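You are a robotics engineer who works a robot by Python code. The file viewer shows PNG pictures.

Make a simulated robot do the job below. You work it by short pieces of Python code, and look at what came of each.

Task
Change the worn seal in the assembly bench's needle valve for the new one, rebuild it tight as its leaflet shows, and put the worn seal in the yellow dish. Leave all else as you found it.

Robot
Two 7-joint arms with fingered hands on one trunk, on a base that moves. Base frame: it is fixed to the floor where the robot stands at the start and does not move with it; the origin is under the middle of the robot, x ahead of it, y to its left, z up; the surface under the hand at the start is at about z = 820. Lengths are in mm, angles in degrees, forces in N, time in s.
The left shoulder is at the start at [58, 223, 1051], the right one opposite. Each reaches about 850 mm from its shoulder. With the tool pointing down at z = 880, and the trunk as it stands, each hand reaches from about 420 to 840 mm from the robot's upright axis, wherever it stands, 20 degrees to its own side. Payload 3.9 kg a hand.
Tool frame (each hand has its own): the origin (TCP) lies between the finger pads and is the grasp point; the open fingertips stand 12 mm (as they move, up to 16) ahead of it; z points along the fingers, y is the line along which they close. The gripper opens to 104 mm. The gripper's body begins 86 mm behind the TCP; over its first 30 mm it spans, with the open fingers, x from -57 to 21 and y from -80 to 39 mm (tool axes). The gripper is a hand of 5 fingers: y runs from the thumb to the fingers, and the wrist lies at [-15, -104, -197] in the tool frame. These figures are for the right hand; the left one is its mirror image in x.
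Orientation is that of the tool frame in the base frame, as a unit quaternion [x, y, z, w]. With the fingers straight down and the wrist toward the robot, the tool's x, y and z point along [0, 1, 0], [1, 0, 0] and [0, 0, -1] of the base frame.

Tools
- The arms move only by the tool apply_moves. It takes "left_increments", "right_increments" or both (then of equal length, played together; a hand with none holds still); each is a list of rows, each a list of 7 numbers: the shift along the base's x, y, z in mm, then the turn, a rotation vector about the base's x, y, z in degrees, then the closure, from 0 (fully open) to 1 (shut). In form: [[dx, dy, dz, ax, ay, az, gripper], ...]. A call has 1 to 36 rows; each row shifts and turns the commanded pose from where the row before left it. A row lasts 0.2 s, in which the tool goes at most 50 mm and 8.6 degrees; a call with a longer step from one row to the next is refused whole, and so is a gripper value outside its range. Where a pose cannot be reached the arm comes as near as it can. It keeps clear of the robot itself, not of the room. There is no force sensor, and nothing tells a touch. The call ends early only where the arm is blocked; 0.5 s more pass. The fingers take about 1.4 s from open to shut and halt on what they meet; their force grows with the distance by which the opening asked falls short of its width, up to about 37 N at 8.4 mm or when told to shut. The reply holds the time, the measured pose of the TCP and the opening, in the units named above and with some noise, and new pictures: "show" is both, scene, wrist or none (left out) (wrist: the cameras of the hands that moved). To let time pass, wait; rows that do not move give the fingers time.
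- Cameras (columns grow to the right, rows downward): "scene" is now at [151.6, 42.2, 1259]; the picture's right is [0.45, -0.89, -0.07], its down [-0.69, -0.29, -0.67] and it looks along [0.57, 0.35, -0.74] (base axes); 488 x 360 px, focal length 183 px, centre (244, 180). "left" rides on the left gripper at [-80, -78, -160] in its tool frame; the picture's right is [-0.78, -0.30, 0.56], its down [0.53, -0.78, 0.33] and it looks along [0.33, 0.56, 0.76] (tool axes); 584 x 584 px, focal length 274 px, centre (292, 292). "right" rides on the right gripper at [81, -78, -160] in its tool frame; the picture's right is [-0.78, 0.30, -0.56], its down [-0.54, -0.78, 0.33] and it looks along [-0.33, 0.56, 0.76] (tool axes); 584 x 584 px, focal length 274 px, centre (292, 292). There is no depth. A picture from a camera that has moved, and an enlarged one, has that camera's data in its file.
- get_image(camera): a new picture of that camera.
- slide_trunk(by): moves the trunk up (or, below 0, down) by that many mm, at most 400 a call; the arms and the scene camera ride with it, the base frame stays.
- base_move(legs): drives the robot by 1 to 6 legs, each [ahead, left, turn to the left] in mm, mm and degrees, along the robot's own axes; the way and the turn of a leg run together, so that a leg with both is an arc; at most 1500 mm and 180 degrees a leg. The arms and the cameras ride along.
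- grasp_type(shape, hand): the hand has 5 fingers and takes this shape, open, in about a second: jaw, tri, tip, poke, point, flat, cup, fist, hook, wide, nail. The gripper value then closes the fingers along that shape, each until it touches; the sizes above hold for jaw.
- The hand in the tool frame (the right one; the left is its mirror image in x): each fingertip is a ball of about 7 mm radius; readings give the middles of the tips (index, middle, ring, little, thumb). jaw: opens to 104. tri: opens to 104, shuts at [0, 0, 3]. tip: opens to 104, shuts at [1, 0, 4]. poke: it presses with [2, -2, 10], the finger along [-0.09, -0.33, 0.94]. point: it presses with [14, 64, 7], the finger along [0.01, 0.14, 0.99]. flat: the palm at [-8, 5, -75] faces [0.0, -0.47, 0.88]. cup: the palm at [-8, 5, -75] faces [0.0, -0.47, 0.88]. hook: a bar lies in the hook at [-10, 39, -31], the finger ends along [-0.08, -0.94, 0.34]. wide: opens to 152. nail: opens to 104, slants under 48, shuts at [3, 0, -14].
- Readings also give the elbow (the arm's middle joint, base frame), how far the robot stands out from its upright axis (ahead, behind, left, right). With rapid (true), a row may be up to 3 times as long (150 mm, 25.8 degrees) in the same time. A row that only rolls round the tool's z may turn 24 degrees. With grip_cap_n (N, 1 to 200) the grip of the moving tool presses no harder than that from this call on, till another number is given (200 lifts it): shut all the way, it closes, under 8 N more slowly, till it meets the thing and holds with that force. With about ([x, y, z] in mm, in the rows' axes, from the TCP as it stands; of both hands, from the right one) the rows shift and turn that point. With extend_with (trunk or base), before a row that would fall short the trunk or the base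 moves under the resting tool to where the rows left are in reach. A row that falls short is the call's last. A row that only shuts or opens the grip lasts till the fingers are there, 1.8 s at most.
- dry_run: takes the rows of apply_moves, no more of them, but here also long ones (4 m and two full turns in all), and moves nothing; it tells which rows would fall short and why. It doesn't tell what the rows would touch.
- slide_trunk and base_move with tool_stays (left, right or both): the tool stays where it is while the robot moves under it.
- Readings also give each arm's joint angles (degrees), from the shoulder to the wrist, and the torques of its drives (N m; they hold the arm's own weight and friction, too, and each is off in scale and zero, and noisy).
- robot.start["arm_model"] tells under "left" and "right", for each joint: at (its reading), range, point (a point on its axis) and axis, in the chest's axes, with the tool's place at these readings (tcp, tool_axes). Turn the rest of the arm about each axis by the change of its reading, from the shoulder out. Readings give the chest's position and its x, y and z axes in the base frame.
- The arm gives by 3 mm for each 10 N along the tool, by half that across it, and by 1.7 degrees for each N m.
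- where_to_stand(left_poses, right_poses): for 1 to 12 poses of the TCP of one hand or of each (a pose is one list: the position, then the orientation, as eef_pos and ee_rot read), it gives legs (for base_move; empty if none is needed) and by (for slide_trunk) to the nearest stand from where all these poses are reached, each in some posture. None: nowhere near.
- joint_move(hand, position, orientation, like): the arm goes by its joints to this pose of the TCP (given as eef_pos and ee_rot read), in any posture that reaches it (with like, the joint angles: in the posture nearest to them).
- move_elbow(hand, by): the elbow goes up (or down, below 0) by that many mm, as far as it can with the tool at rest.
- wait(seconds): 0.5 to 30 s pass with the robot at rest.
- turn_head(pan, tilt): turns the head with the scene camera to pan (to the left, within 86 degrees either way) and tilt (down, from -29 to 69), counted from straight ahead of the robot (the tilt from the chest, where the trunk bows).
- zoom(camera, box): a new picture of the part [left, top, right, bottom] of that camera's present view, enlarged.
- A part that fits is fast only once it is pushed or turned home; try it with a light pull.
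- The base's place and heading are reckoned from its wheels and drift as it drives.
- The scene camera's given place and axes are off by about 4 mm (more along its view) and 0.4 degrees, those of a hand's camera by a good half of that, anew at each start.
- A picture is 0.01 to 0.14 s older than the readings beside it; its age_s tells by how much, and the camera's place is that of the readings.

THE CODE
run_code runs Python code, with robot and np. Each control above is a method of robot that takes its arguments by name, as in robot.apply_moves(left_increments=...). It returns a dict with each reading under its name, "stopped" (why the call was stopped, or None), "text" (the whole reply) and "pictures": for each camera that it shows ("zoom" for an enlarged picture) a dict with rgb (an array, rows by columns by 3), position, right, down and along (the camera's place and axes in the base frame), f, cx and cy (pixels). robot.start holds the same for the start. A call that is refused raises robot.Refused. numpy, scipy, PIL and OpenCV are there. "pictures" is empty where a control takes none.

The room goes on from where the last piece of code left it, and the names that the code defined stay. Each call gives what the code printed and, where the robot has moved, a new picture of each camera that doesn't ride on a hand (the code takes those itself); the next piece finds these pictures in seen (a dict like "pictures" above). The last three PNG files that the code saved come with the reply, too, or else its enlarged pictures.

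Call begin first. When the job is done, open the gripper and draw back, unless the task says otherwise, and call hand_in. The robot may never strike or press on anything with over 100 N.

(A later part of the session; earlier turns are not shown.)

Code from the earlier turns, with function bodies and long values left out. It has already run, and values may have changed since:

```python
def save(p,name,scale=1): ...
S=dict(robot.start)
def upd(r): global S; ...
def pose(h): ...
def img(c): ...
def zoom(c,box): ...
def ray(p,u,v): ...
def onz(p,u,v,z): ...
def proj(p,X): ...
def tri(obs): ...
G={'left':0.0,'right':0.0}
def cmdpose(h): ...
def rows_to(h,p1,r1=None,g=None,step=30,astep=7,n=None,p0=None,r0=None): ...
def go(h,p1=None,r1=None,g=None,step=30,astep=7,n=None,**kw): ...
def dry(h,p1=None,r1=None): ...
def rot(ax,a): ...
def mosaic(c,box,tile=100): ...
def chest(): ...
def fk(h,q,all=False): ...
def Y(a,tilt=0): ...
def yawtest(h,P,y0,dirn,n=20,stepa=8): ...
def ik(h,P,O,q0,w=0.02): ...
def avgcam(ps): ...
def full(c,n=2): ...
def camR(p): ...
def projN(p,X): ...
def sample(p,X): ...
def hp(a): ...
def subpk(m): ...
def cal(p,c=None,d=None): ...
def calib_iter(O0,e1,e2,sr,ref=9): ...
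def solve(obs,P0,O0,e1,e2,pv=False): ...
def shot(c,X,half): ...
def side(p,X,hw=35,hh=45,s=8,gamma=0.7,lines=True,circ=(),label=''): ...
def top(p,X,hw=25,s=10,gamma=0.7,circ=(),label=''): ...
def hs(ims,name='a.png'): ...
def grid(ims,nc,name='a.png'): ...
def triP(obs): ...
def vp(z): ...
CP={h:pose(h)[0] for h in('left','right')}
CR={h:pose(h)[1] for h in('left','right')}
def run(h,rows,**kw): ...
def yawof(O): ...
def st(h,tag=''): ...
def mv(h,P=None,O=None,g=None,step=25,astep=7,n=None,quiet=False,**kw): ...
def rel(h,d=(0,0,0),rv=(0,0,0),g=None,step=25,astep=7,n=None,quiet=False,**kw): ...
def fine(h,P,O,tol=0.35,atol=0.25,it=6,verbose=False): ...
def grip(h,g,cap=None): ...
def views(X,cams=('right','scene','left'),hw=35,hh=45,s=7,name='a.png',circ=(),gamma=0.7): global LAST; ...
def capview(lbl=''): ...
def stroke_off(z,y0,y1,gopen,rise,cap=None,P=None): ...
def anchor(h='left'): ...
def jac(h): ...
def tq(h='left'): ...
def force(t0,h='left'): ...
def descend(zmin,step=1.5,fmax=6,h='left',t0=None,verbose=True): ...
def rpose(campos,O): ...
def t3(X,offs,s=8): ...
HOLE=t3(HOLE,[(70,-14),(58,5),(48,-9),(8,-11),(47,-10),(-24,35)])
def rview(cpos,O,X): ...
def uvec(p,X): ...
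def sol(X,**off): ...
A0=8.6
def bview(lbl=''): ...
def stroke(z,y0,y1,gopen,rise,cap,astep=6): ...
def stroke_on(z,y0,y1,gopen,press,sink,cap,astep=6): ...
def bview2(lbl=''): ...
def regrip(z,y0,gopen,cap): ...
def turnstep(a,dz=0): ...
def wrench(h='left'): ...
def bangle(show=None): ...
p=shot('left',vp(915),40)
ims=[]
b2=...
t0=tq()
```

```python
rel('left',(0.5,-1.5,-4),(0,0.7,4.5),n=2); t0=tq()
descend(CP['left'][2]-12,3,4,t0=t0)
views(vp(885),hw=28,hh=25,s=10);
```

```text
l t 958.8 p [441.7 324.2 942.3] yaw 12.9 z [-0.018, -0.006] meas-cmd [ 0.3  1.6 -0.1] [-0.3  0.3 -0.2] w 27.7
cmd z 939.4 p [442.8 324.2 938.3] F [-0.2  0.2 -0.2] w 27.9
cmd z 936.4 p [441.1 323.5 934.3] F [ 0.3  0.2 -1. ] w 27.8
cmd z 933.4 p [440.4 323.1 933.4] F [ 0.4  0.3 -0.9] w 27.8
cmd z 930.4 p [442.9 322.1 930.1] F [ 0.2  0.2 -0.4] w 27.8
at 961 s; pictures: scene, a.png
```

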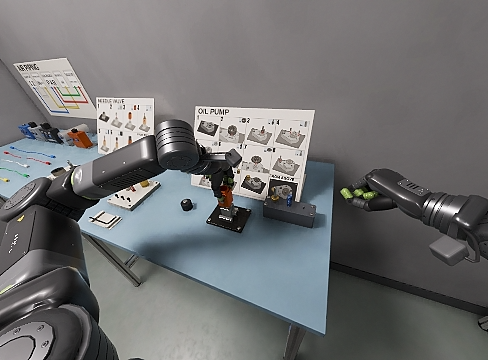

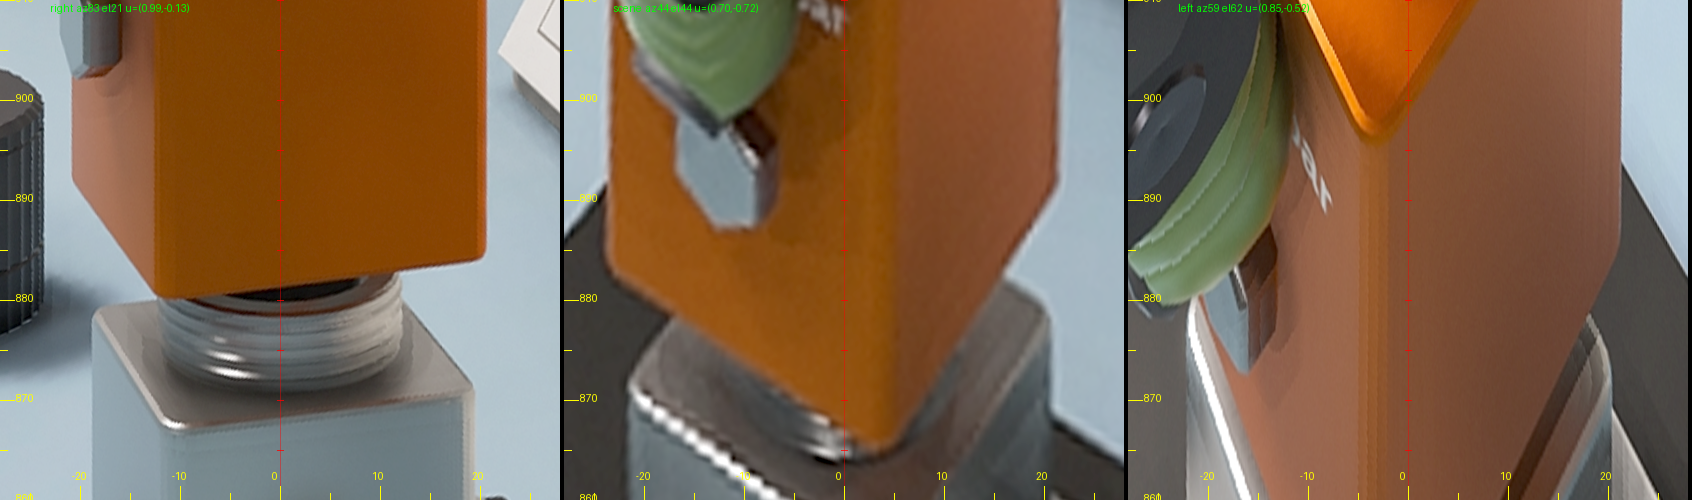

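```python
rel('left',(0.1,-0.4,-2),(0,0,0.5))
descend(916,1.5,3.5,t0=t0)
ims=[bview2('set')]
y0=yawof(CR['left'])
rel('left',(0,0,-0.2),(0,0,-90.8),astep=5); print(force(t0)); b3=990
ims.append(bview2('990'))
stroke_on(922.5,A0,A0-90,0.40,1.2,0.4,14); b3-=90; ims.append(bview2(str(b3)))
t0=tq(); rel('left',(0,0,5.5)); print(force(t0)); ims.append(bview2('pull'))
hs(ims)
```

```text
l t 961.8 p [442.2 322.5 927.6] yaw 13.6 z [-0.016, -0.008] meas-cmd [ 0.7  0.3 -0.8] [-0.4  0.2  0. ] w 27.8
cmd z 926.9 p [440.8 321.8 927. ] F [-0.3  0.5 -1.3] w 27.8
cmd z 925.4 p [441.1 322.9 923.9] F [-0.3  0.3 -0.4] w 27.9
cmd z 923.9 p [442.8 321.3 923.6] F [-0.  -0.7 -0.6] w 27.8
cmd z 922.4 p [442.  323.1 920.8] F [-1.7 -2.  -1. ] w 27.8
cmd z 920.9 p [442.1 323.  920.6] F [ 0.2 -2.2 -4.3] w 27.8
 l t 968.8 p [440.6 322.6 920.2] yaw -77.1 z [-0.002, 0.014] meas-cmd [-0.9  0.4 -0.5] [0.1 0.1 0.1] w 29.3
[-3.  -0.   0.3]
 l t 973.5 p [440.2 324.  921.6] yaw 8.6 z [0.004, -0.001] meas-cmd [-0.8 -0.1 -0.9] [-0.1 -0.2 -0. ] w 62.5
grip 1.0 w 27.7 [[-8.9, 20.4, 4.9], [8.9, 20.0, 3.1], [0.0, -23.3, 2.5]]
 l t 979.7 p [441.1 323.  922.4] yaw -81.7 z [0.004, 0.0] meas-cmd [ 0.1 -1.1  1.5] [ 0.  -0.2 -0.3] w 26.9
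 l t 980.6 p [440.7 323.2 922.7] yaw -81.6 z [0.0, 0.0] meas-cmd [-0.3 -0.9 -3.7] [ 0.   0.  -0.2] w 26.8
[0.2 2.2 8.6]
at 981 s; pictures: scene, a.png
```

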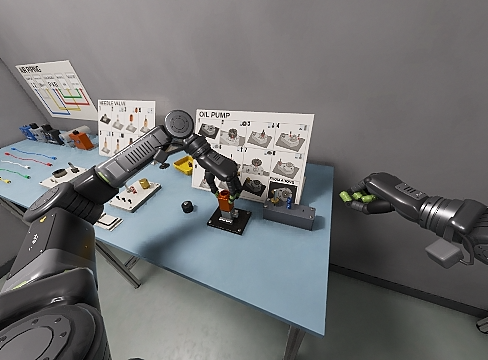

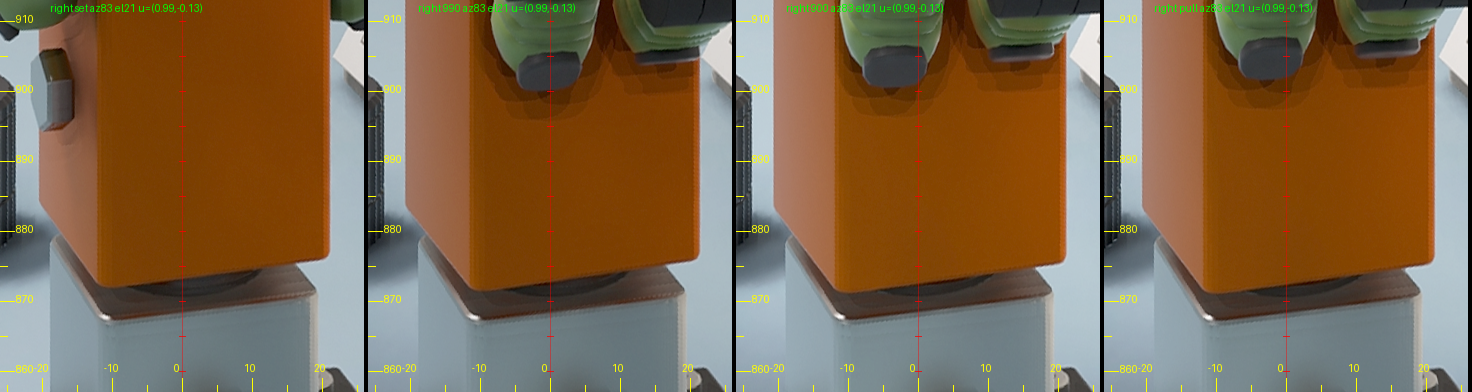

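```python
rel('left',(0,0,-4),quiet=True)
ims=[]
while b3>90:
    stroke_on(918.5+b3/360*1.5,A0+1,A0-90,0.40,0.8,0.4,14); b3-=90
    ims.append(side(shot('right',vp(885),32),vp(885),26,24,6,label=str(b3)))
    ft=S['left_fingertips']
    if ft[4][0]<-3: print('resistance',ft); break
grid(ims,5)
```

```text
l t 986.8 p [440.8 324.1 920.5] yaw 9.8 z [-0.0, 0.003] meas-cmd [-0.2 -0.  -1.8] [0.2 0.  0.2] w 62.2
grip 1.0 w 30.2 [[-9.5, 21.7, 3.9], [9.4, 21.0, 2.2], [-0.1, -22.3, 3.7]]
 l t 993.2 p [439.5 323.5 920.1] yaw -81.5 z [0.002, 0.0] meas-cmd [-1.5 -0.6 -1. ] [ 0.  -0.1 -0.1] w 28.8
 l t 998.4 p [439.9 324.7 922.6] yaw 9.2 z [-0.003, -0.003] meas-cmd [-1.1  0.6  0.7] [-0.2  0.1 -0.4] w 63.9
grip 1.0 w 29.5 [[-8.0, 22.1, 4.3], [9.0, 20.7, 4.6], [-1.1, -22.0, 3.0]]
 l t 1004.6 p [440.8 322.7 920.7] yaw -81.6 z [0.0, 0.0] meas-cmd [-0.2 -1.4  0. ] [-0.   0.  -0.2] w 28.7
 l t 1010.2 p [440.8 324.9 920.3] yaw 9.2 z [-0.006, -0.0] meas-cmd [-0.2  0.8 -1.2] [-0.   0.3 -0.4] w 63.0
grip 1.0 w 28.5 [[-6.9, 20.7, 4.2], [9.3, 21.5, 4.0], [0.3, -22.5, 3.1]]
 l t 1016.7 p [441.3 323.  922.2] yaw -81.6 z [0.0, -0.004] meas-cmd [ 0.3 -1.1  1.9] [-0.2 -0.  -0.2] w 26.8
 l t 1021.8 p [440.  324.  921.3] yaw 9.5 z [-0.006, 0.002] meas-cmd [-1.  -0.1  0.2] [ 0.1  0.3 -0.1] w 61.7
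grip 1.0 w 31.8 [[-9.2, 23.5, 3.3], [9.3, 23.1, 3.6], [-0.1, -20.9, 2.6]]
 l t 1028.4 p [441.2 323.6 920.8] yaw -81.4 z [0.002, 0.004] meas-cmd [ 0.2 -0.5  0.9] [ 0.2 -0.1  0. ] w 30.5
 l t 1033.5 p [439.9 325.8 919.7] yaw 9.7 z [-0.003, 0.005] meas-cmd [-1.1  1.7 -1. ] [0.3 0.2 0.1] w 61.3
grip 1.0 w 29.9 [[-9.1, 21.2, 4.7], [8.6, 21.2, 4.4], [0.0, -22.1, 3.0]]
 l t 1039.8 p [441.9 324.4 919.8] yaw -81.5 z [0.006, -0.006] meas-cmd [0.9 0.3 0.2] [-0.3 -0.4 -0.1] w 28.7
 l t 1045.0 p [441.5 323.7 919.4] yaw 9.5 z [0.002, -0.004] meas-cmd [ 0.5 -0.4 -1. ] [-0.2 -0.1 -0.1] w 61.6
grip 1.0 w 29.9 [[-9.1, 20.2, 4.5], [8.0, 21.4, 3.8], [0.7, -23.5, 2.7]]
 l t 1051.3 p [439.7 322.9 920.6] yaw -81.9 z [0.0, -0.002] meas-cmd [-1.3 -1.2  1.4] [-0.1 -0.  -0.5] w 28.3
 l t 1056.6 p [443.6 325.  918.6] yaw 9.7 z [-0.003, 0.003] meas-cmd [ 2.6  0.9 -1.4] [0.1 0.2 0.1] w 61.3
grip 1.0 w 29.7 [[-8.7, 19.5, 4.1], [8.5, 20.4, 4.2], [-0.5, -23.7, 2.7]]
 l t 1063.2 p [441.2 323.5 918.2] yaw -81.4 z [0.002, 0.0] meas-cmd [ 0.2 -0.6 -0.6] [ 0.  -0.1  0. ] w 27.5
 l t 1068.7 p [441.4 323.1 918.4] yaw 9.5 z [-0.004, 0.001] meas-cmd [ 0.4 -1.  -1.2] [ 0.1  0.2 -0.1] w 63.6
grip 1.0 w 27.1 [[-8.6, 20.4, 4.5], [9.3, 19.8, 4.8], [0.6, -23.8, 2.7]]
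 l t 1075.1 p [440.9 321.5 918.4] yaw -81.5 z [0.0, -0.004] meas-cmd [-0.1 -2.6 -0. ] [-0.2 -0.  -0.1] w 26.1
 l t 1080.6 p [441.4 324.2 918.6] yaw 9.4 z [-0.001, -0.002] meas-cmd [ 0.4  0.1 -0.6] [-0.1  0.1 -0.2] w 64.5
grip 1.0 w 28.0 [[-8.6, 20.0, 3.7], [9.4, 21.5, 4.1], [-0.4, -22.9, 2.9]]
 l t 1087.1 p [440.3 323.1 916.4] yaw -81.6 z [0.006, 0.0] meas-cmd [-0.7 -1.  -1.7] [ 0.  -0.3 -0.2] w 27.1
at 1087 s; pictures: scene, a.png
```

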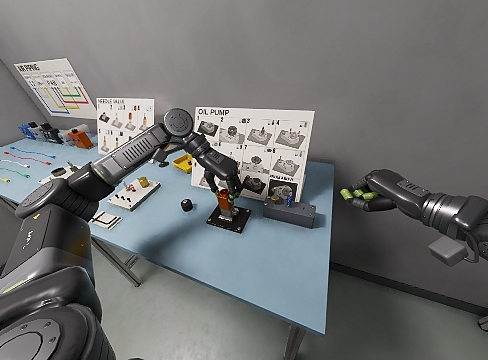

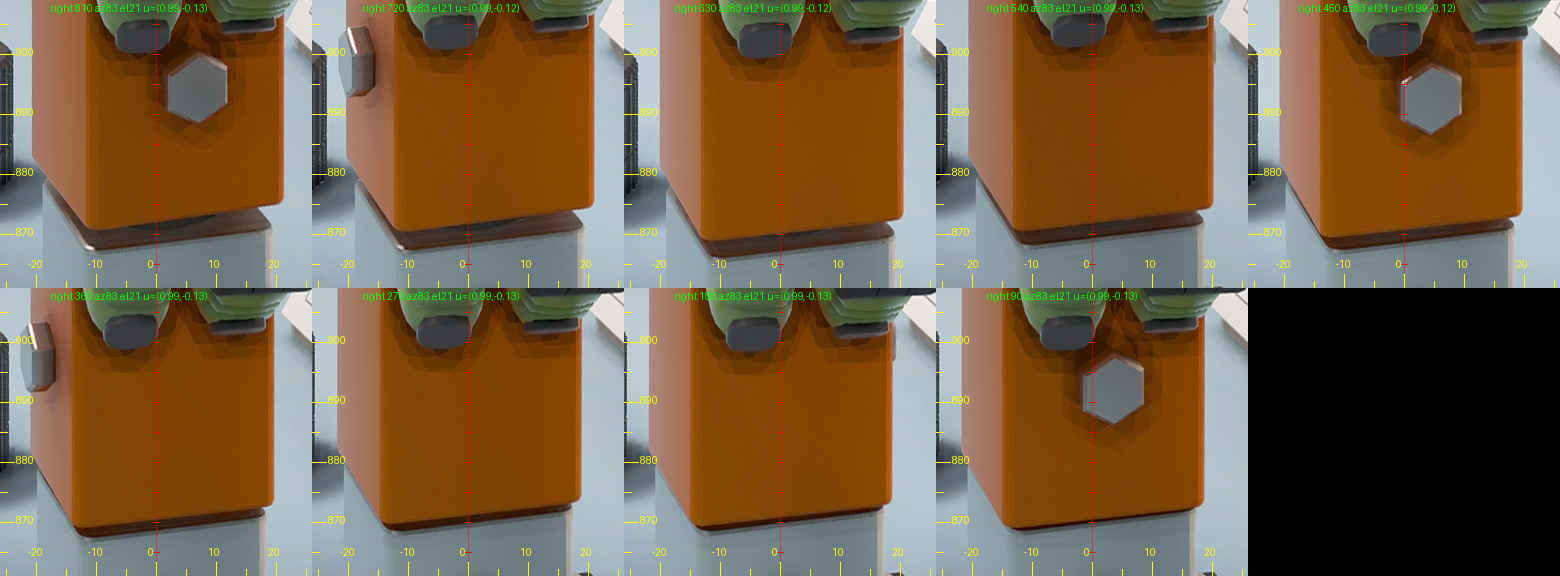

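```python
regrip(918.5,A0,0.40,14); T0=tq()
rel('left',(0,0,-0.3),(0,0,-68),astep=6); bangle()
regrip(918.5,A0+23,0.40,25); T0=tq(); bangle()
prev=None;same=0
for k in range(11):
    turnstep(-5); a=bangle()
    same=same+1 if prev is not None and abs(a-prev)<0.6 and k>3 else 0
    prev=a
    if same>=2: break
hs([side(shot('right',vp(885),32),vp(885),26,24,8)])
```

```text
l t 1092.2 p [440.6 324.2 918.6] yaw 8.5 z [-0.007, 0.001] meas-cmd [-0.4  0.1  0.1] [ 0.1  0.4 -0.1] w 63.7
grip 1.0 w 28.8 [[-9.4, 21.0, 4.6], [8.8, 21.6, 3.3], [0.1, -22.8, 3.5]]
 l t 1097.3 p [441.7 324.3 917.5] yaw -59.4 z [0.002, 0.009] meas-cmd [ 0.7  0.2 -0.7] [ 0.5 -0.1  0. ] w 28.3
bonnet angle 34.4 (mod 90), width 46.0
 l t 1102.4 p [441.4 323.8 919.8] yaw 31.6 z [-0.007, -0.001] meas-cmd [ 0.4 -0.3  1.3] [-0.   0.4 -0. ] w 61.4
grip 1.0 w 27.0 [[-9.4, 19.5, 4.1], [9.0, 20.2, 4.6], [0.4, -22.6, 2.3]]
bonnet angle 33.7 (mod 90), width 46.1
yaw 26.7 lag 0.1 [442.  325.3 917.7] [-0.1  0.5  0. ] Mz -0.37 [[-9.3, 20.9, 4.5], [8.2, 19.3, 3.4], [-1.6, -22.6, 2.8]]
bonnet angle 28.8 (mod 90), width 46.1
yaw 21.8 lag 0.2 [442.1 325.4 917.9] [-0.3  1.1  0. ] Mz -0.66 [[-9.3, 20.9, 4.5], [8.7, 18.8, 4.0], [-1.6, -22.6, 2.8]]
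bonnet angle 17.5 (mod 90), width 45.8
yaw 17.2 lag 0.6 [442.1 325.3 918. ] [-0.   1.1  0. ] Mz -0.78 [[-9.3, 20.9, 4.5], [7.8, 18.6, 3.9], [-1.6, -22.6, 2.8]]
bonnet angle 13.2 (mod 90), width 45.1
yaw 12.2 lag 0.6 [442.4 325.4 918.1] [-0.3  1.1 -0.1] Mz -0.89 [[-9.3, 20.9, 4.5], [8.9, 19.7, 4.1], [-1.6, -22.6, 2.8]]
bonnet angle 11.9 (mod 90), width 44.3
yaw 7.1 lag 0.5 [442.4 325.2 918.1] [-0.   1.3 -0. ] Mz -0.95 [[-9.3, 20.9, 4.5], [8.9, 19.7, 4.1], [-1.6, -22.6, 2.8]]
bonnet angle 9.1 (mod 90), width 43.2
yaw 2.1 lag 0.5 [442.1 324.8 918.3] [-0.   1.  -0.1] Mz -1.00 [[-7.5, 21.1, 4.5], [8.9, 19.7, 4.1], [-1.6, -22.6, 2.8]]
bonnet angle 6.5 (mod 90), width 41.9
yaw -2.4 lag 1.0 [442.1 325.  918.4] [ 0.   1.  -0.2] Mz -1.25 [[-8.7, 22.2, 4.2], [9.3, 17.8, 2.9], [-2.7, -23.2, 3.0]]
bonnet angle 6.7 (mod 90), width 42.0
yaw -7.0 lag 1.4 [441.8 325.2 917.8] [ 0.6  1.2 -0.3] Mz -1.22 [[-7.7, 22.1, 4.2], [8.8, 18.2, 3.4], [-4.1, -23.2, 3.2]]
bonnet angle 7.0 (mod 90), width 41.9
at 1111 s; pictures: scene, a.png
```

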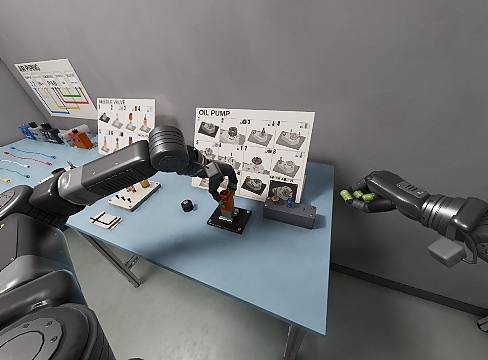

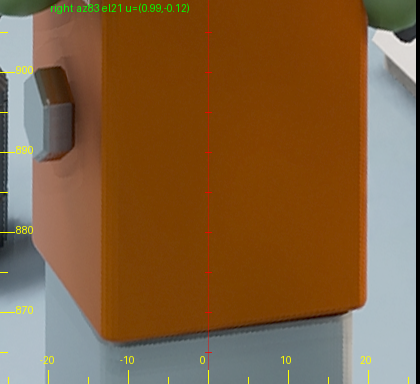

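```python
turnstep(-3); bangle()
rel('left',rv=(0,0,16),astep=5); run('left',[[0]*6+[0.40]]); bangle()
anchor(); rel('left',(0,0,40),step=10); rel('left',(0,0,45))
upd(robot.grasp_type(shape='tip',hand='left')); G['left']=0
anchor(); mv('left',vp(1005)+[88,-25,0],Y(-60),g=0.72)
p=shot('left',vp(910),40); print(p['position'])
hs([top(p,vp(922.8),31,8,circ=[14,11]),top(p,vp(895),15.5,16,gamma=0.45,circ=[2.5])]+views(HOLE+[0,0,40],('right',),hw=31,hh=31,s=8,name=None))
```

```text
yaw -9.9 lag 1.5 [441.4 325.9 918.8] [ 0.4  1.3 -0.2] Mz -0.84 [[-7.7, 22.1, 4.2], [9.3, 17.5, 4.2], [-5.7, -23.4, 3.1]]
bonnet angle 7.1 (mod 90), width 41.9
 l t 1112.7 p [441.2 325.2 919.8] yaw 5.4 z [0.001, -0.001] meas-cmd [0.2 1.1 1.3] [-0.1 -0.1  0.8] w 23.9
bonnet angle 7.1 (mod 90), width 41.9
 l t 1115.8 p [440.6 324.8 959.6] yaw 4.3 z [-0.001, -0.001] meas-cmd [-1.   0.7 -0.7] [-0.1  0.1  0. ] w 63.8
 l t 1116.6 p [ 443.1  328.  1005.6] yaw 4.3 z [-0.001, -0.001] meas-cmd [1.5 3.9 0.3] [-0.1  0.1  0. ] w 63.8
 l t 1120.2 p [ 528.4  295.1 1004.7] yaw -60.0 z [-0.002, 0.001] meas-cmd [-0.8 -3.8 -0.3] [0.1 0.1 0. ] w 28.6
[ 421.4  324.5 1166.1]
at 1120 s; pictures: scene, a.png
```

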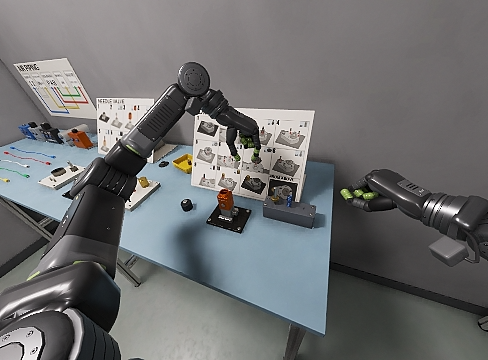

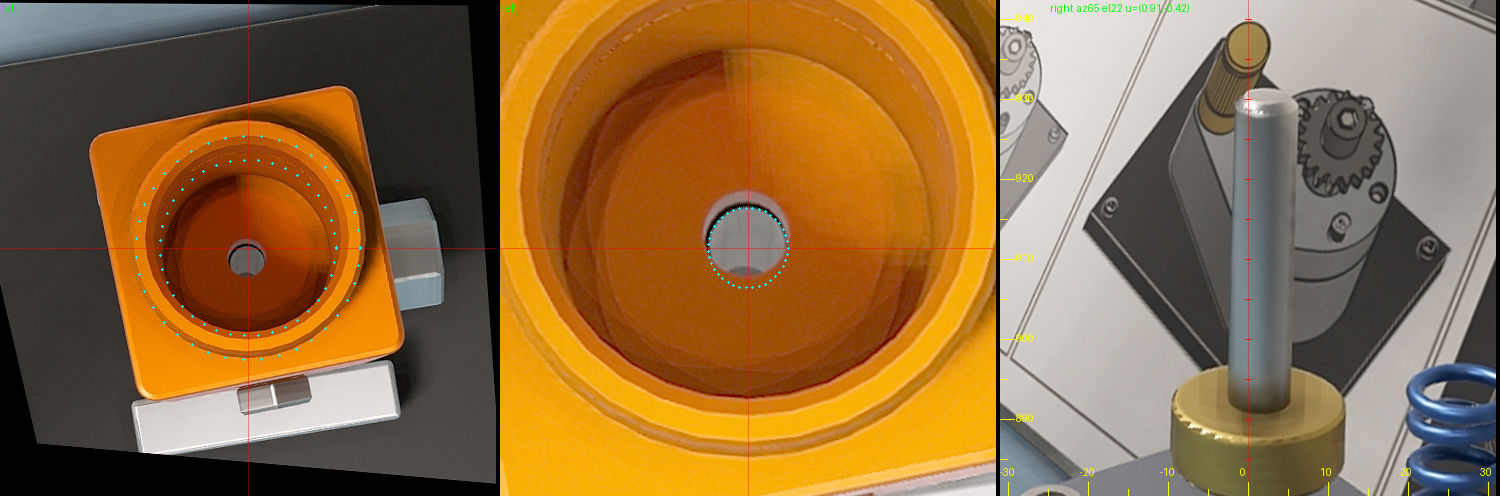

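```python
anchor()
mv('left',np.r_[HOLE[:2]+[1.5,-0.5],990],Y(-45),step=20)
mv('left',np.r_[HOLE[:2]+[1.5,-0.5],928.5],Y(-45),step=8)
views(HOLE+[0,0,54],hw=25,hh=22,s=12);
```

```text
l t 1122.2 p [520.  202.9 990.7] yaw -45.2 z [-0.002, 0.004] meas-cmd [-1.9  1.3  0.7] [ 0.2  0.1 -0.2] w 28.6
 l t 1124.2 p [522.2 204.9 927.5] yaw -45.2 z [0.001, 0.003] meas-cmd [ 0.3  3.3 -1. ] [ 0.1 -0.1 -0.2] w 28.6
at 1124 s; pictures: scene, a.png
```

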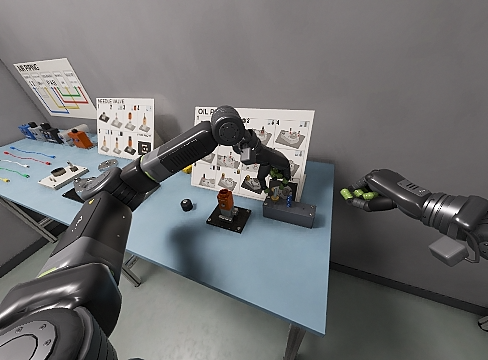

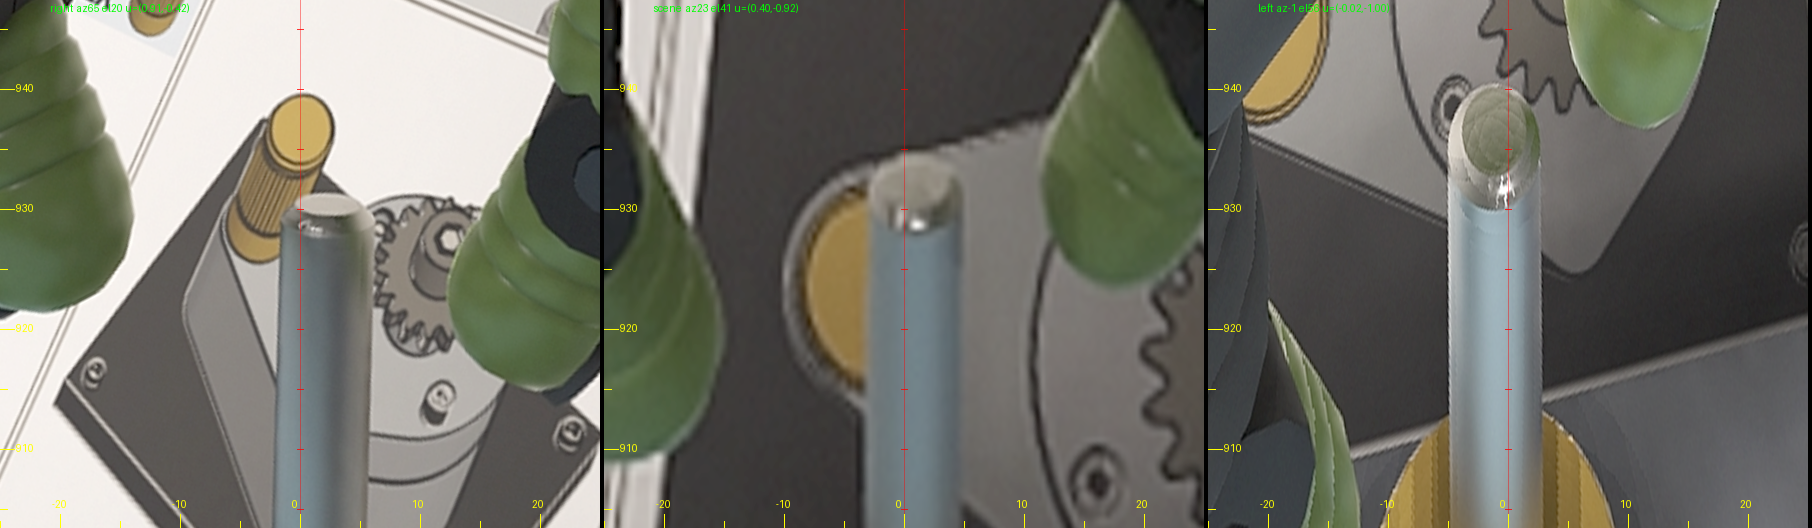

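```python
rel('left',(2.0,-1.8,1.5)); grip('left',0.80); upd(robot.wait(seconds=0.5)); st('left')
views(HOLE+[0,0,54],hw=25,hh=22,s=12);
```

```text
l t 1124.8 p [523.4 201.9 930.7] yaw -45.2 z [-0.002, 0.004] meas-cmd [-0.5  2.1  0.7] [ 0.2  0.1 -0.2] w 28.6
grip 0.8 w 18.6 [[-1.9, 10.9, 1.9], [9.1, -3.9, -50.3], [-0.8, -11.4, 0.8]]
 l t 1126.4 p [523.5 202.1 930.6] yaw -45.2 z [-0.002, 0.004] meas-cmd [-0.4  2.3  0.6] [ 0.2  0.1 -0.2] w 22.8
at 1126 s; pictures: scene, a.png
```

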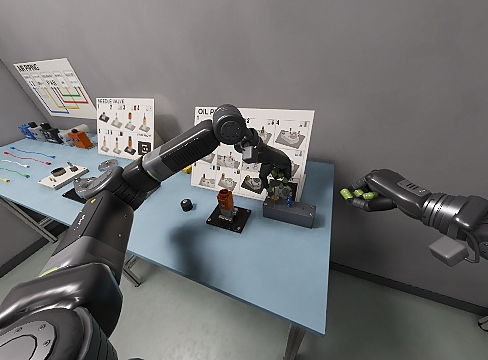

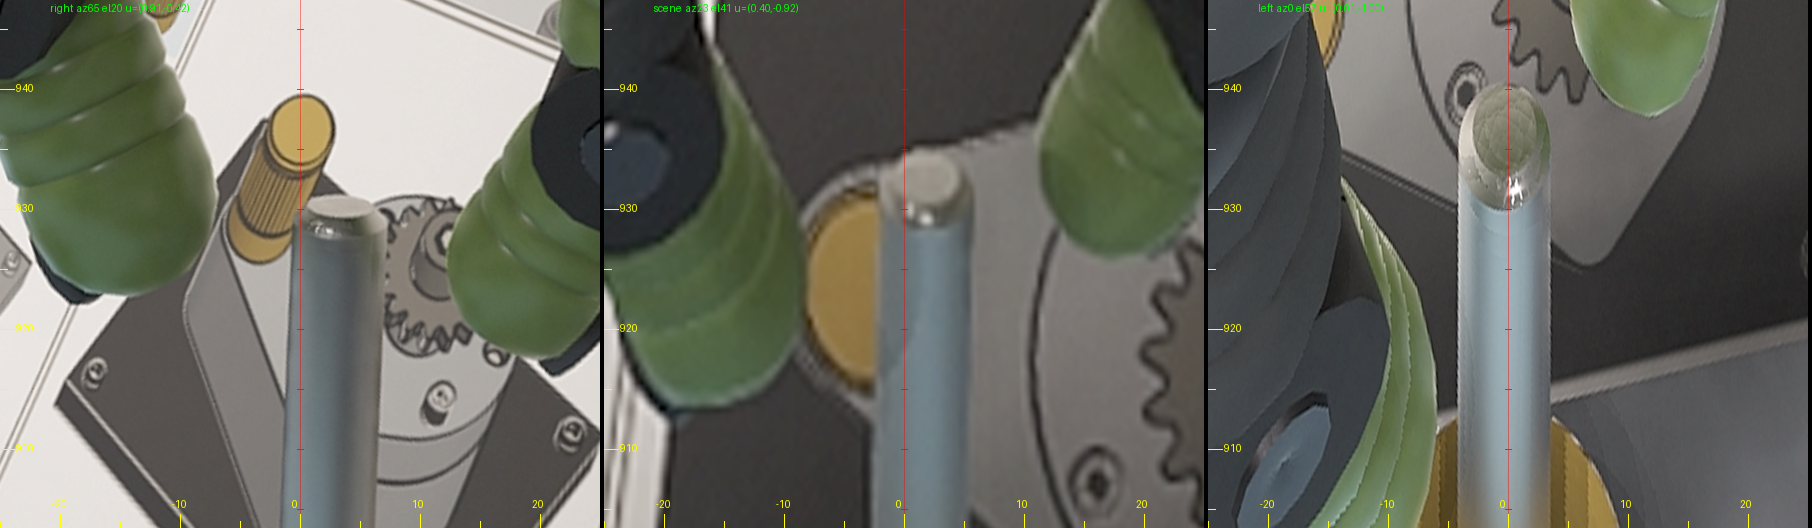

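```python
rel('left',(0.3,0,-1.2))
i1=views(HOLE+[0,0,54],hw=22,hh=20,s=9,name=None)
grip('left',1.0,cap=10); st('left'); t0=tq()
rel('left',(0,0,8),step=2.5); print(force(t0))
i2=views(HOLE+[0,0,58],hw=22,hh=20,s=9,name=None)
grid(i1+i2,3)
```

```text
l t 1126.9 p [525.3 201.5 929.6] yaw -45.2 z [-0.002, 0.004] meas-cmd [1.1 1.7 0.8] [ 0.2  0.1 -0.2] w 22.7
grip 1.0 w 4.8 [[-0.8, 7.4, 4.2], [7.2, -2.9, -57.5], [0.5, -9.1, 2.9]]
 l t 1129.4 p [525.2 201.3 929.6] yaw -45.2 z [-0.002, 0.004] meas-cmd [1.  1.5 0.8] [ 0.2  0.1 -0.2] w 4.8
 l t 1130.6 p [524.7 200.7 937. ] yaw -45.2 z [-0.002, 0.004] meas-cmd [0.5 0.9 0.2] [ 0.2  0.1 -0.2] w 4.2
[-0.6 -0.6 -1.5]
at 1131 s; pictures: scene, a.png
```

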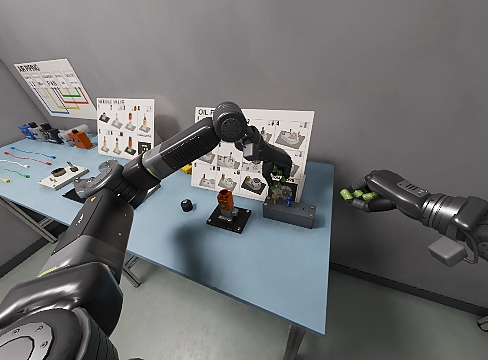

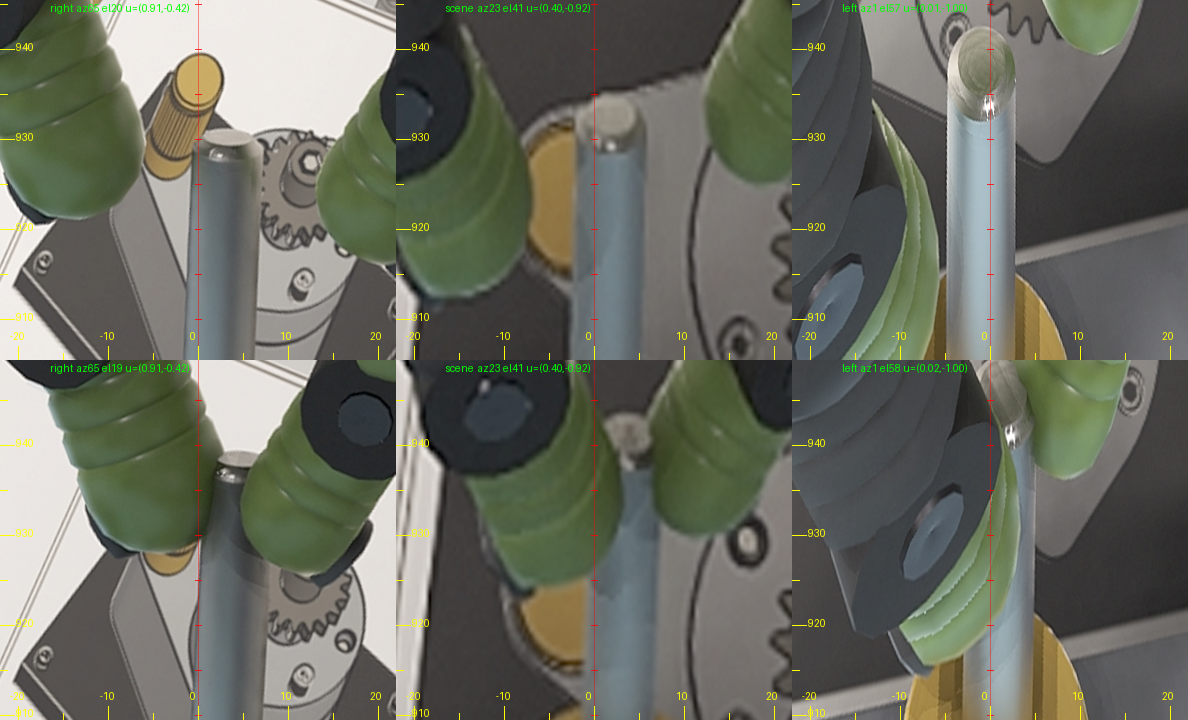

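```python
rel('left',(-2.2,1.8,6),n=3); print(force(t0))
rel('left',(0,0,48),step=3); print(force(t0))
views(HOLE+[0,0,65],hw=22,hh=70,s=7);
```

```text
l t 1131.7 p [522.6 201.2 943.9] yaw -45.2 z [0.001, 0.003] meas-cmd [ 0.6 -0.4  1.1] [ 0.1 -0.1 -0.2] w 4.2
[-0.4 -0.1 -2. ]
 l t 1135.4 p [523.  202.2 990.7] yaw -45.2 z [0.001, 0.003] meas-cmd [ 1.   0.6 -0.1] [ 0.1 -0.1 -0.2] w 4.2
[ 0.1 -0.8 -2.7]
at 1135 s; pictures: scene, a.png
```

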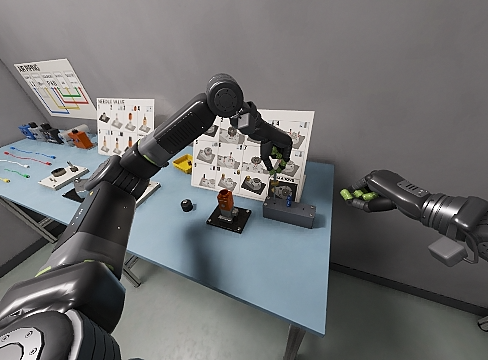

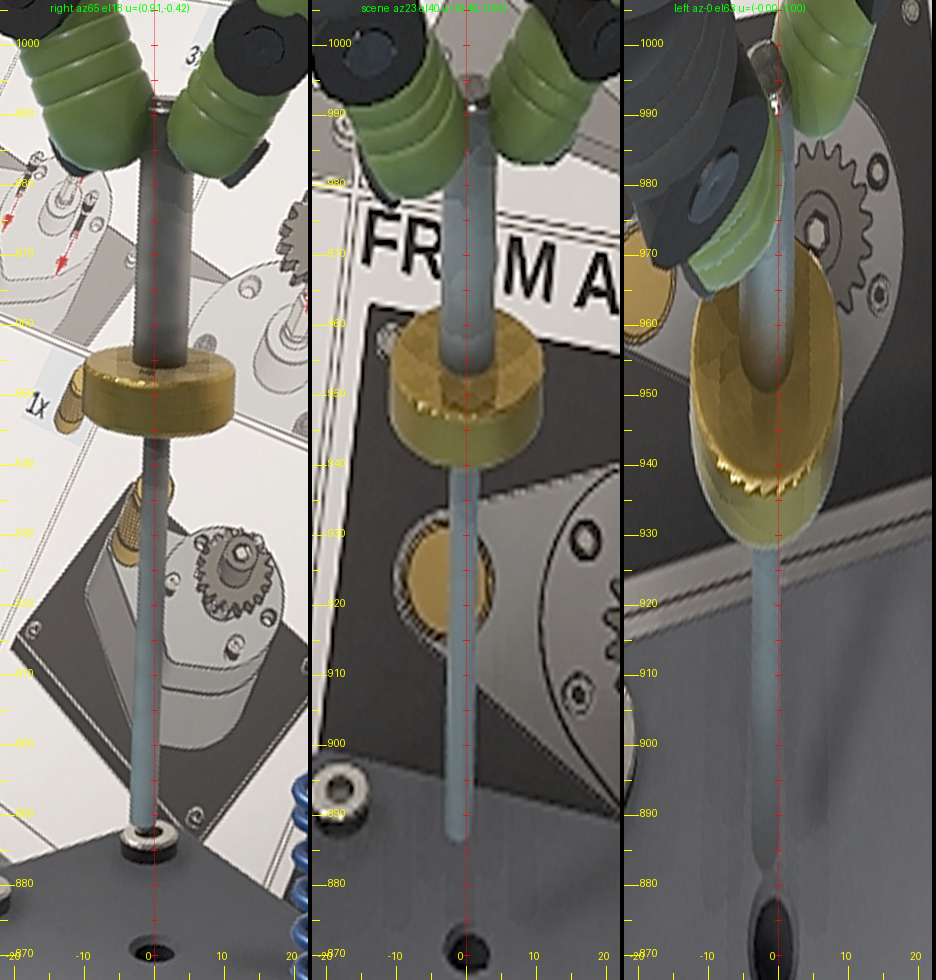

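```python
rel('left',(0,0,15),(-0.3,-2.0,0),n=4); rel('left',(0,0,55),step=9); anchor(); ON=CR['left']
mv('left',vp(1060),ON,step=12)
mv('left',vp(1043),ON,step=5)
views(vp(985),hw=20,hh=62,s=8);
```

```text
l t 1136.6 p [ 523.3  202.1 1007.6] yaw -45.1 z [0.039, -0.005] meas-cmd [1.3 0.5 1.8] [-0.  -0.2 -0.1] w 4.2
 l t 1138.6 p [ 521.2  201.8 1063. ] yaw -45.1 z [0.036, -0.004] meas-cmd [-0.8  0.2  2.2] [ 0.1 -0.1 -0.1] w 4.2
 l t 1141.6 p [ 442.3  326.3 1058.4] yaw -45.1 z [0.039, -0.005] meas-cmd [ 1.1  2.4 -1.6] [-0.1 -0.1 -0. ] w 4.2
 l t 1142.8 p [ 442.8  326.4 1042.8] yaw -45.1 z [0.036, -0.004] meas-cmd [ 1.6  2.5 -0.2] [0. 0. 0.] w 4.2
at 1143 s; pictures: scene, a.png
```

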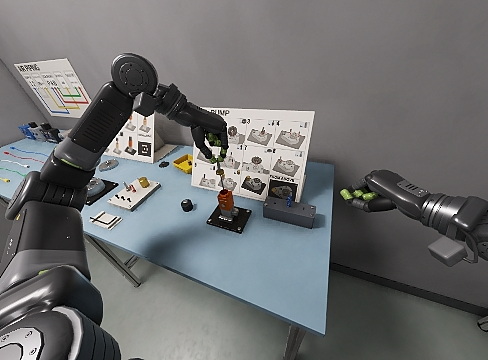

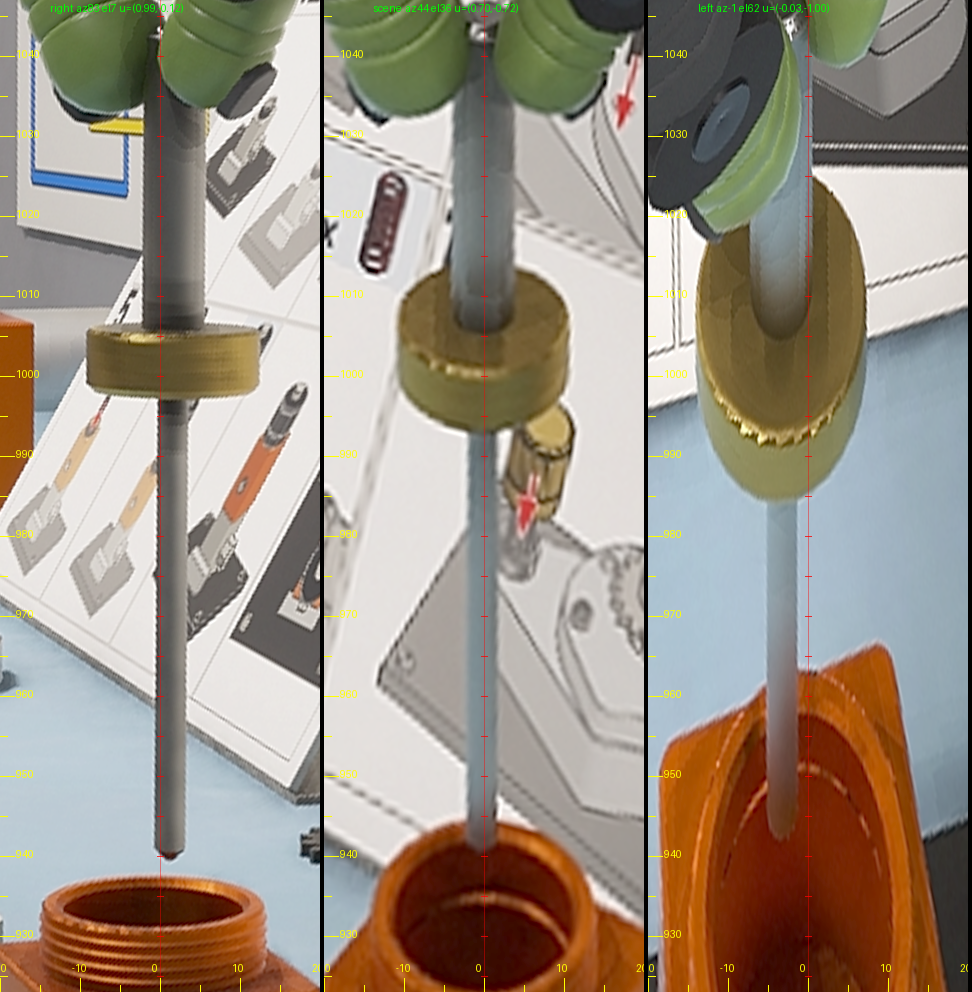

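```python
rel('left',(-2.3,-2.0,-12),(0,-0.2,0),n=4); rel('left',(0,0,-20),step=4); t0=tq()
def nviews(zc=935):
    i1=views(vp(zc),hw=17,hh=20,s=14,name=None)
    hs(i1)
nviews()
```

```text
l t 1143.9 p [ 438.2  322.7 1031. ] yaw -45.1 z [0.039, -0.005] meas-cmd [-0.7  0.8 -0. ] [-0.1  0.1 -0. ] w 4.1
 l t 1145.5 p [ 438.8  322.  1010.1] yaw -45.1 z [0.039, -0.005] meas-cmd [-0.1  0.1 -0.9] [-0.1  0.1 -0. ] w 3.6
at 1146 s; pictures: scene, a.png
```

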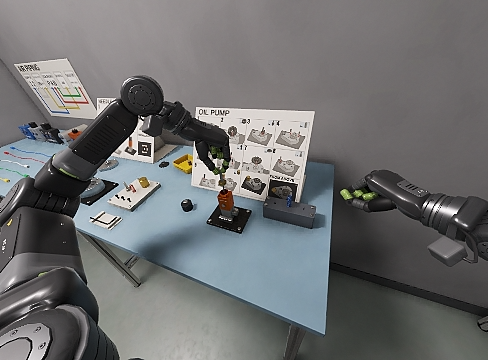

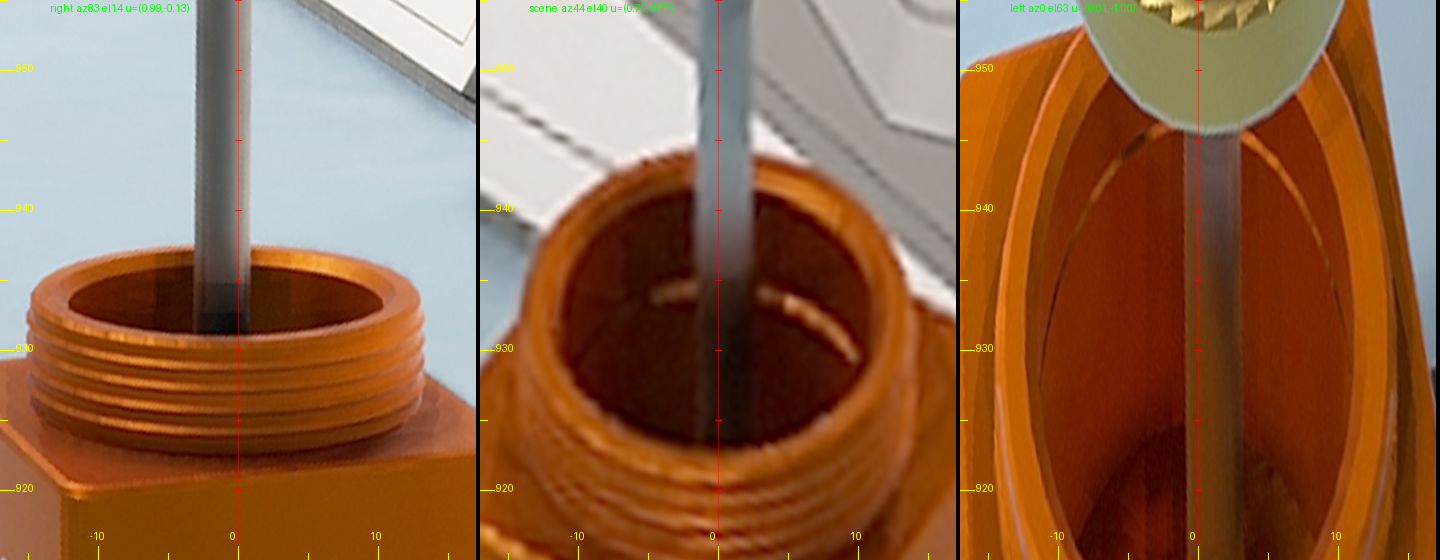

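```python
rel('left',(0.3,1.0,-2)); t0=tq()
hit,_=descend(993,2,3,t0=t0); print(hit)
views(vp(962),hw=17,hh=42,s=9);
```

```text
l t 1146.0 p [ 440.7  324.8 1009.7] yaw -45.1 z [0.039, -0.005] meas-cmd [1.5 1.9 0.7] [-0.1  0.1 -0. ] w 3.6
cmd z 1007.0 p [ 440.4  324.5 1006.3] F [ 0.1  0.  -0.2] w 3.6
cmd z 1005.0 p [ 439.7  324.  1006. ] F [ 0.5 -0.2 -0.4] w 3.6
cmd z 1003.0 p [ 438.5  325.8 1003.1] F [ 0.3  0.1 -0.3] w 3.6
cmd z 1001.0 p [ 439.2  325.6 1002.3] F [-0.2  0.3 -0.1] w 3.6
cmd z 999.0 p [439.6 324.  997.8] F [ 0.5 -0.4 -0.7] w 3.6
cmd z 997.0 p [439.7 324.1 996.8] F [-0.3  0.3  0.1] w 3.6
cmd z 995.0 p [439.3 324.8 995.7] F [-0.3  0.2  0. ] w 3.6
cmd z 993.0 p [440.3 325.6 993.4] F [-0.4  0.1  0. ] w 3.6
False
at 1151 s; pictures: scene, a.png
```

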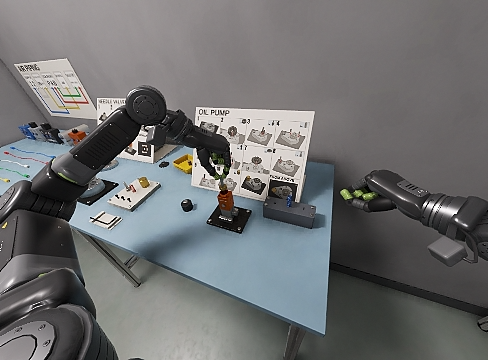

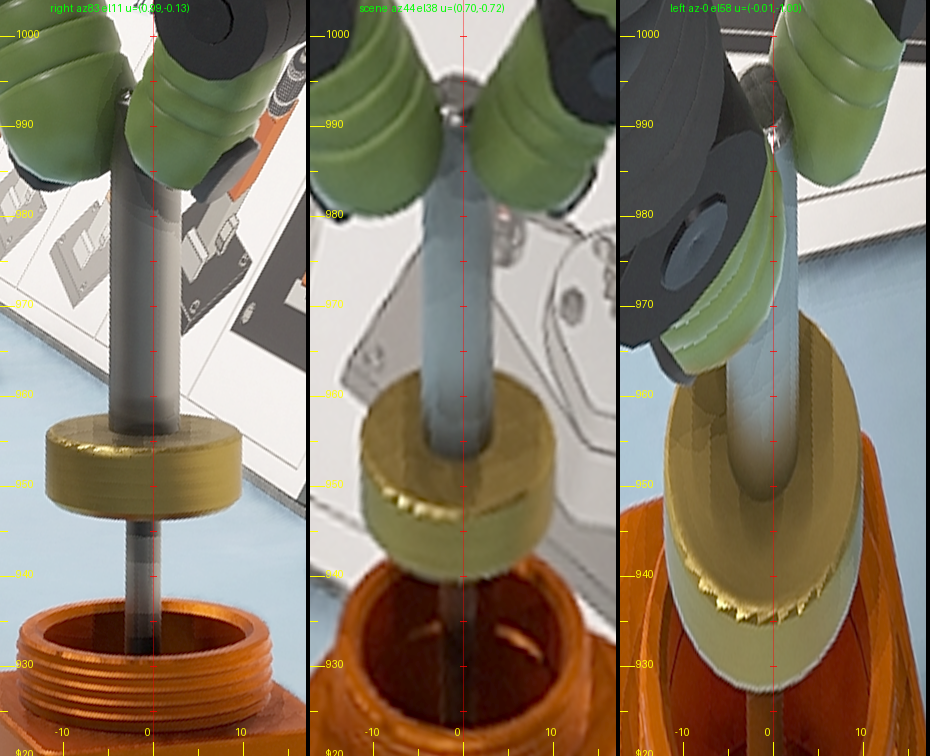

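```python
hit,_=descend(981,3,3.5,t0=t0)
if not hit: hit,_=descend(969,2,3.5,t0=t0)
if not hit: hit,_=descend(951,3,3.5,t0=t0)
print(hit)
views(vp(942),hw=22,hh=22,s=12);
```

```text
cmd z 990.0 p [440.4 323.8 988.8] F [-0.5  0.4  0.4] w 3.6
cmd z 987.0 p [441.  324.2 986.4] F [-0.4  0.5 -0. ] w 3.6
cmd z 984.0 p [440.6 324.5 983.9] F [-0.2  0.   0.1] w 3.6
cmd z 981.0 p [440.9 324.8 980.8] F [-1.1  0.5  0.6] w 3.6
cmd z 979.0 p [440.5 323.7 978.4] F [-0.2  0.1  0.1] w 3.6
cmd z 977.0 p [440.4 323.7 977. ] F [-0.7  0.5  0.3] w 3.6
cmd z 975.0 p [440.2 323.2 976.2] F [ 0.   0.2 -0.3] w 3.6
cmd z 973.0 p [438.9 325.7 973.1] F [-1.   1.4 -0.6] w 3.6
cmd z 971.0 p [438.9 323.7 971.2] F [-0.8  1.5 -0.6] w 3.6
cmd z 969.0 p [438.6 323.7 968.1] F [-1.2  2.1 -0.1] w 3.6
cmd z 966.0 p [438.5 323.7 966.3] F [-1.3  2.2  0.2] w 3.6
cmd z 963.0 p [438.8 324.6 962.2] F [ 0.2  2.4 -0.9] w 3.6
cmd z 960.0 p [438.8 324.1 960.6] F [-0.4  2.3 -0.3] w 3.6
cmd z 957.0 p [440.9 323.5 956.9] F [-0.3  2.2 -0.2] w 3.6
cmd z 954.0 p [439.8 325.3 952.7] F [-1.   2.4  0.2] w 3.6
cmd z 951.0 p [441.3 323.6 950.5] F [-0.8  2.5  0.1] w 3.6
False
at 1160 s; pictures: scene, a.png
```

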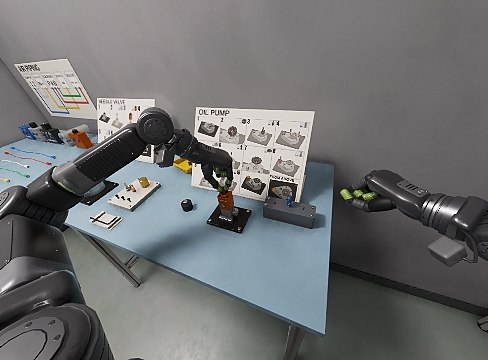

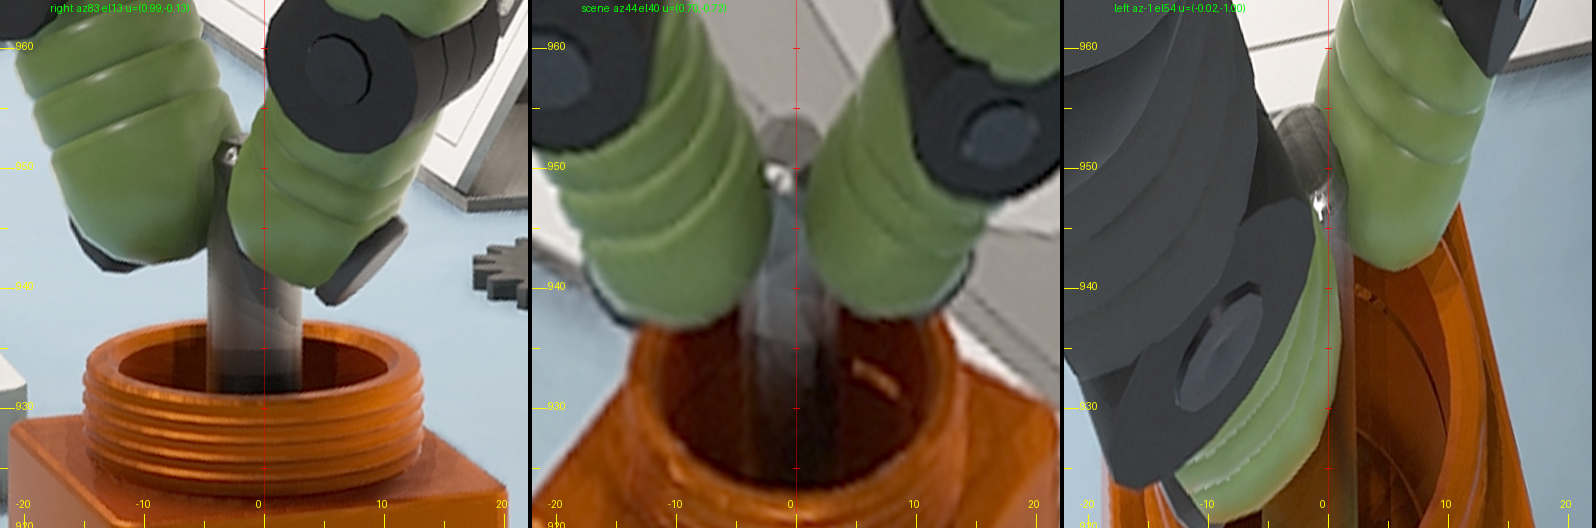

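```python
t0=tq(); hit,_=descend(943.5,1.5,2.5,t0=t0)
rel('left',(0,0,1),quiet=True)
grip('left',0.72); rel('left',(0,0,22),step=6)
views(vp(942),hw=22,hh=22,s=12);
```

```text
cmd z 949.5 p [439.1 323.6 950.2] F [-0.3  0.2  0.3] w 3.6
cmd z 948.0 p [439.7 325.2 948.5] F [ 0.1 -0.  -0.2] w 3.6
cmd z 946.5 p [438.2 324.1 947. ] F [ 0.3  0.1 -0.6] w 3.6
cmd z 945.0 p [438.  324.1 946.6] F [-0.1 -0.  -2.8] w 3.8
grip 0.72 w 28.0 [[-0.3, 20.8, 4.2], [9.6, -3.7, -48.6], [-0.9, -23.5, 2.5]]
 l t 1165.8 p [439.1 324.4 967.8] yaw -45.1 z [0.04, -0.003] meas-cmd [-0.1  1.5 -0.2] [ 0.1 -0.   0. ] w 28.1
at 1166 s; pictures: scene, a.png
```

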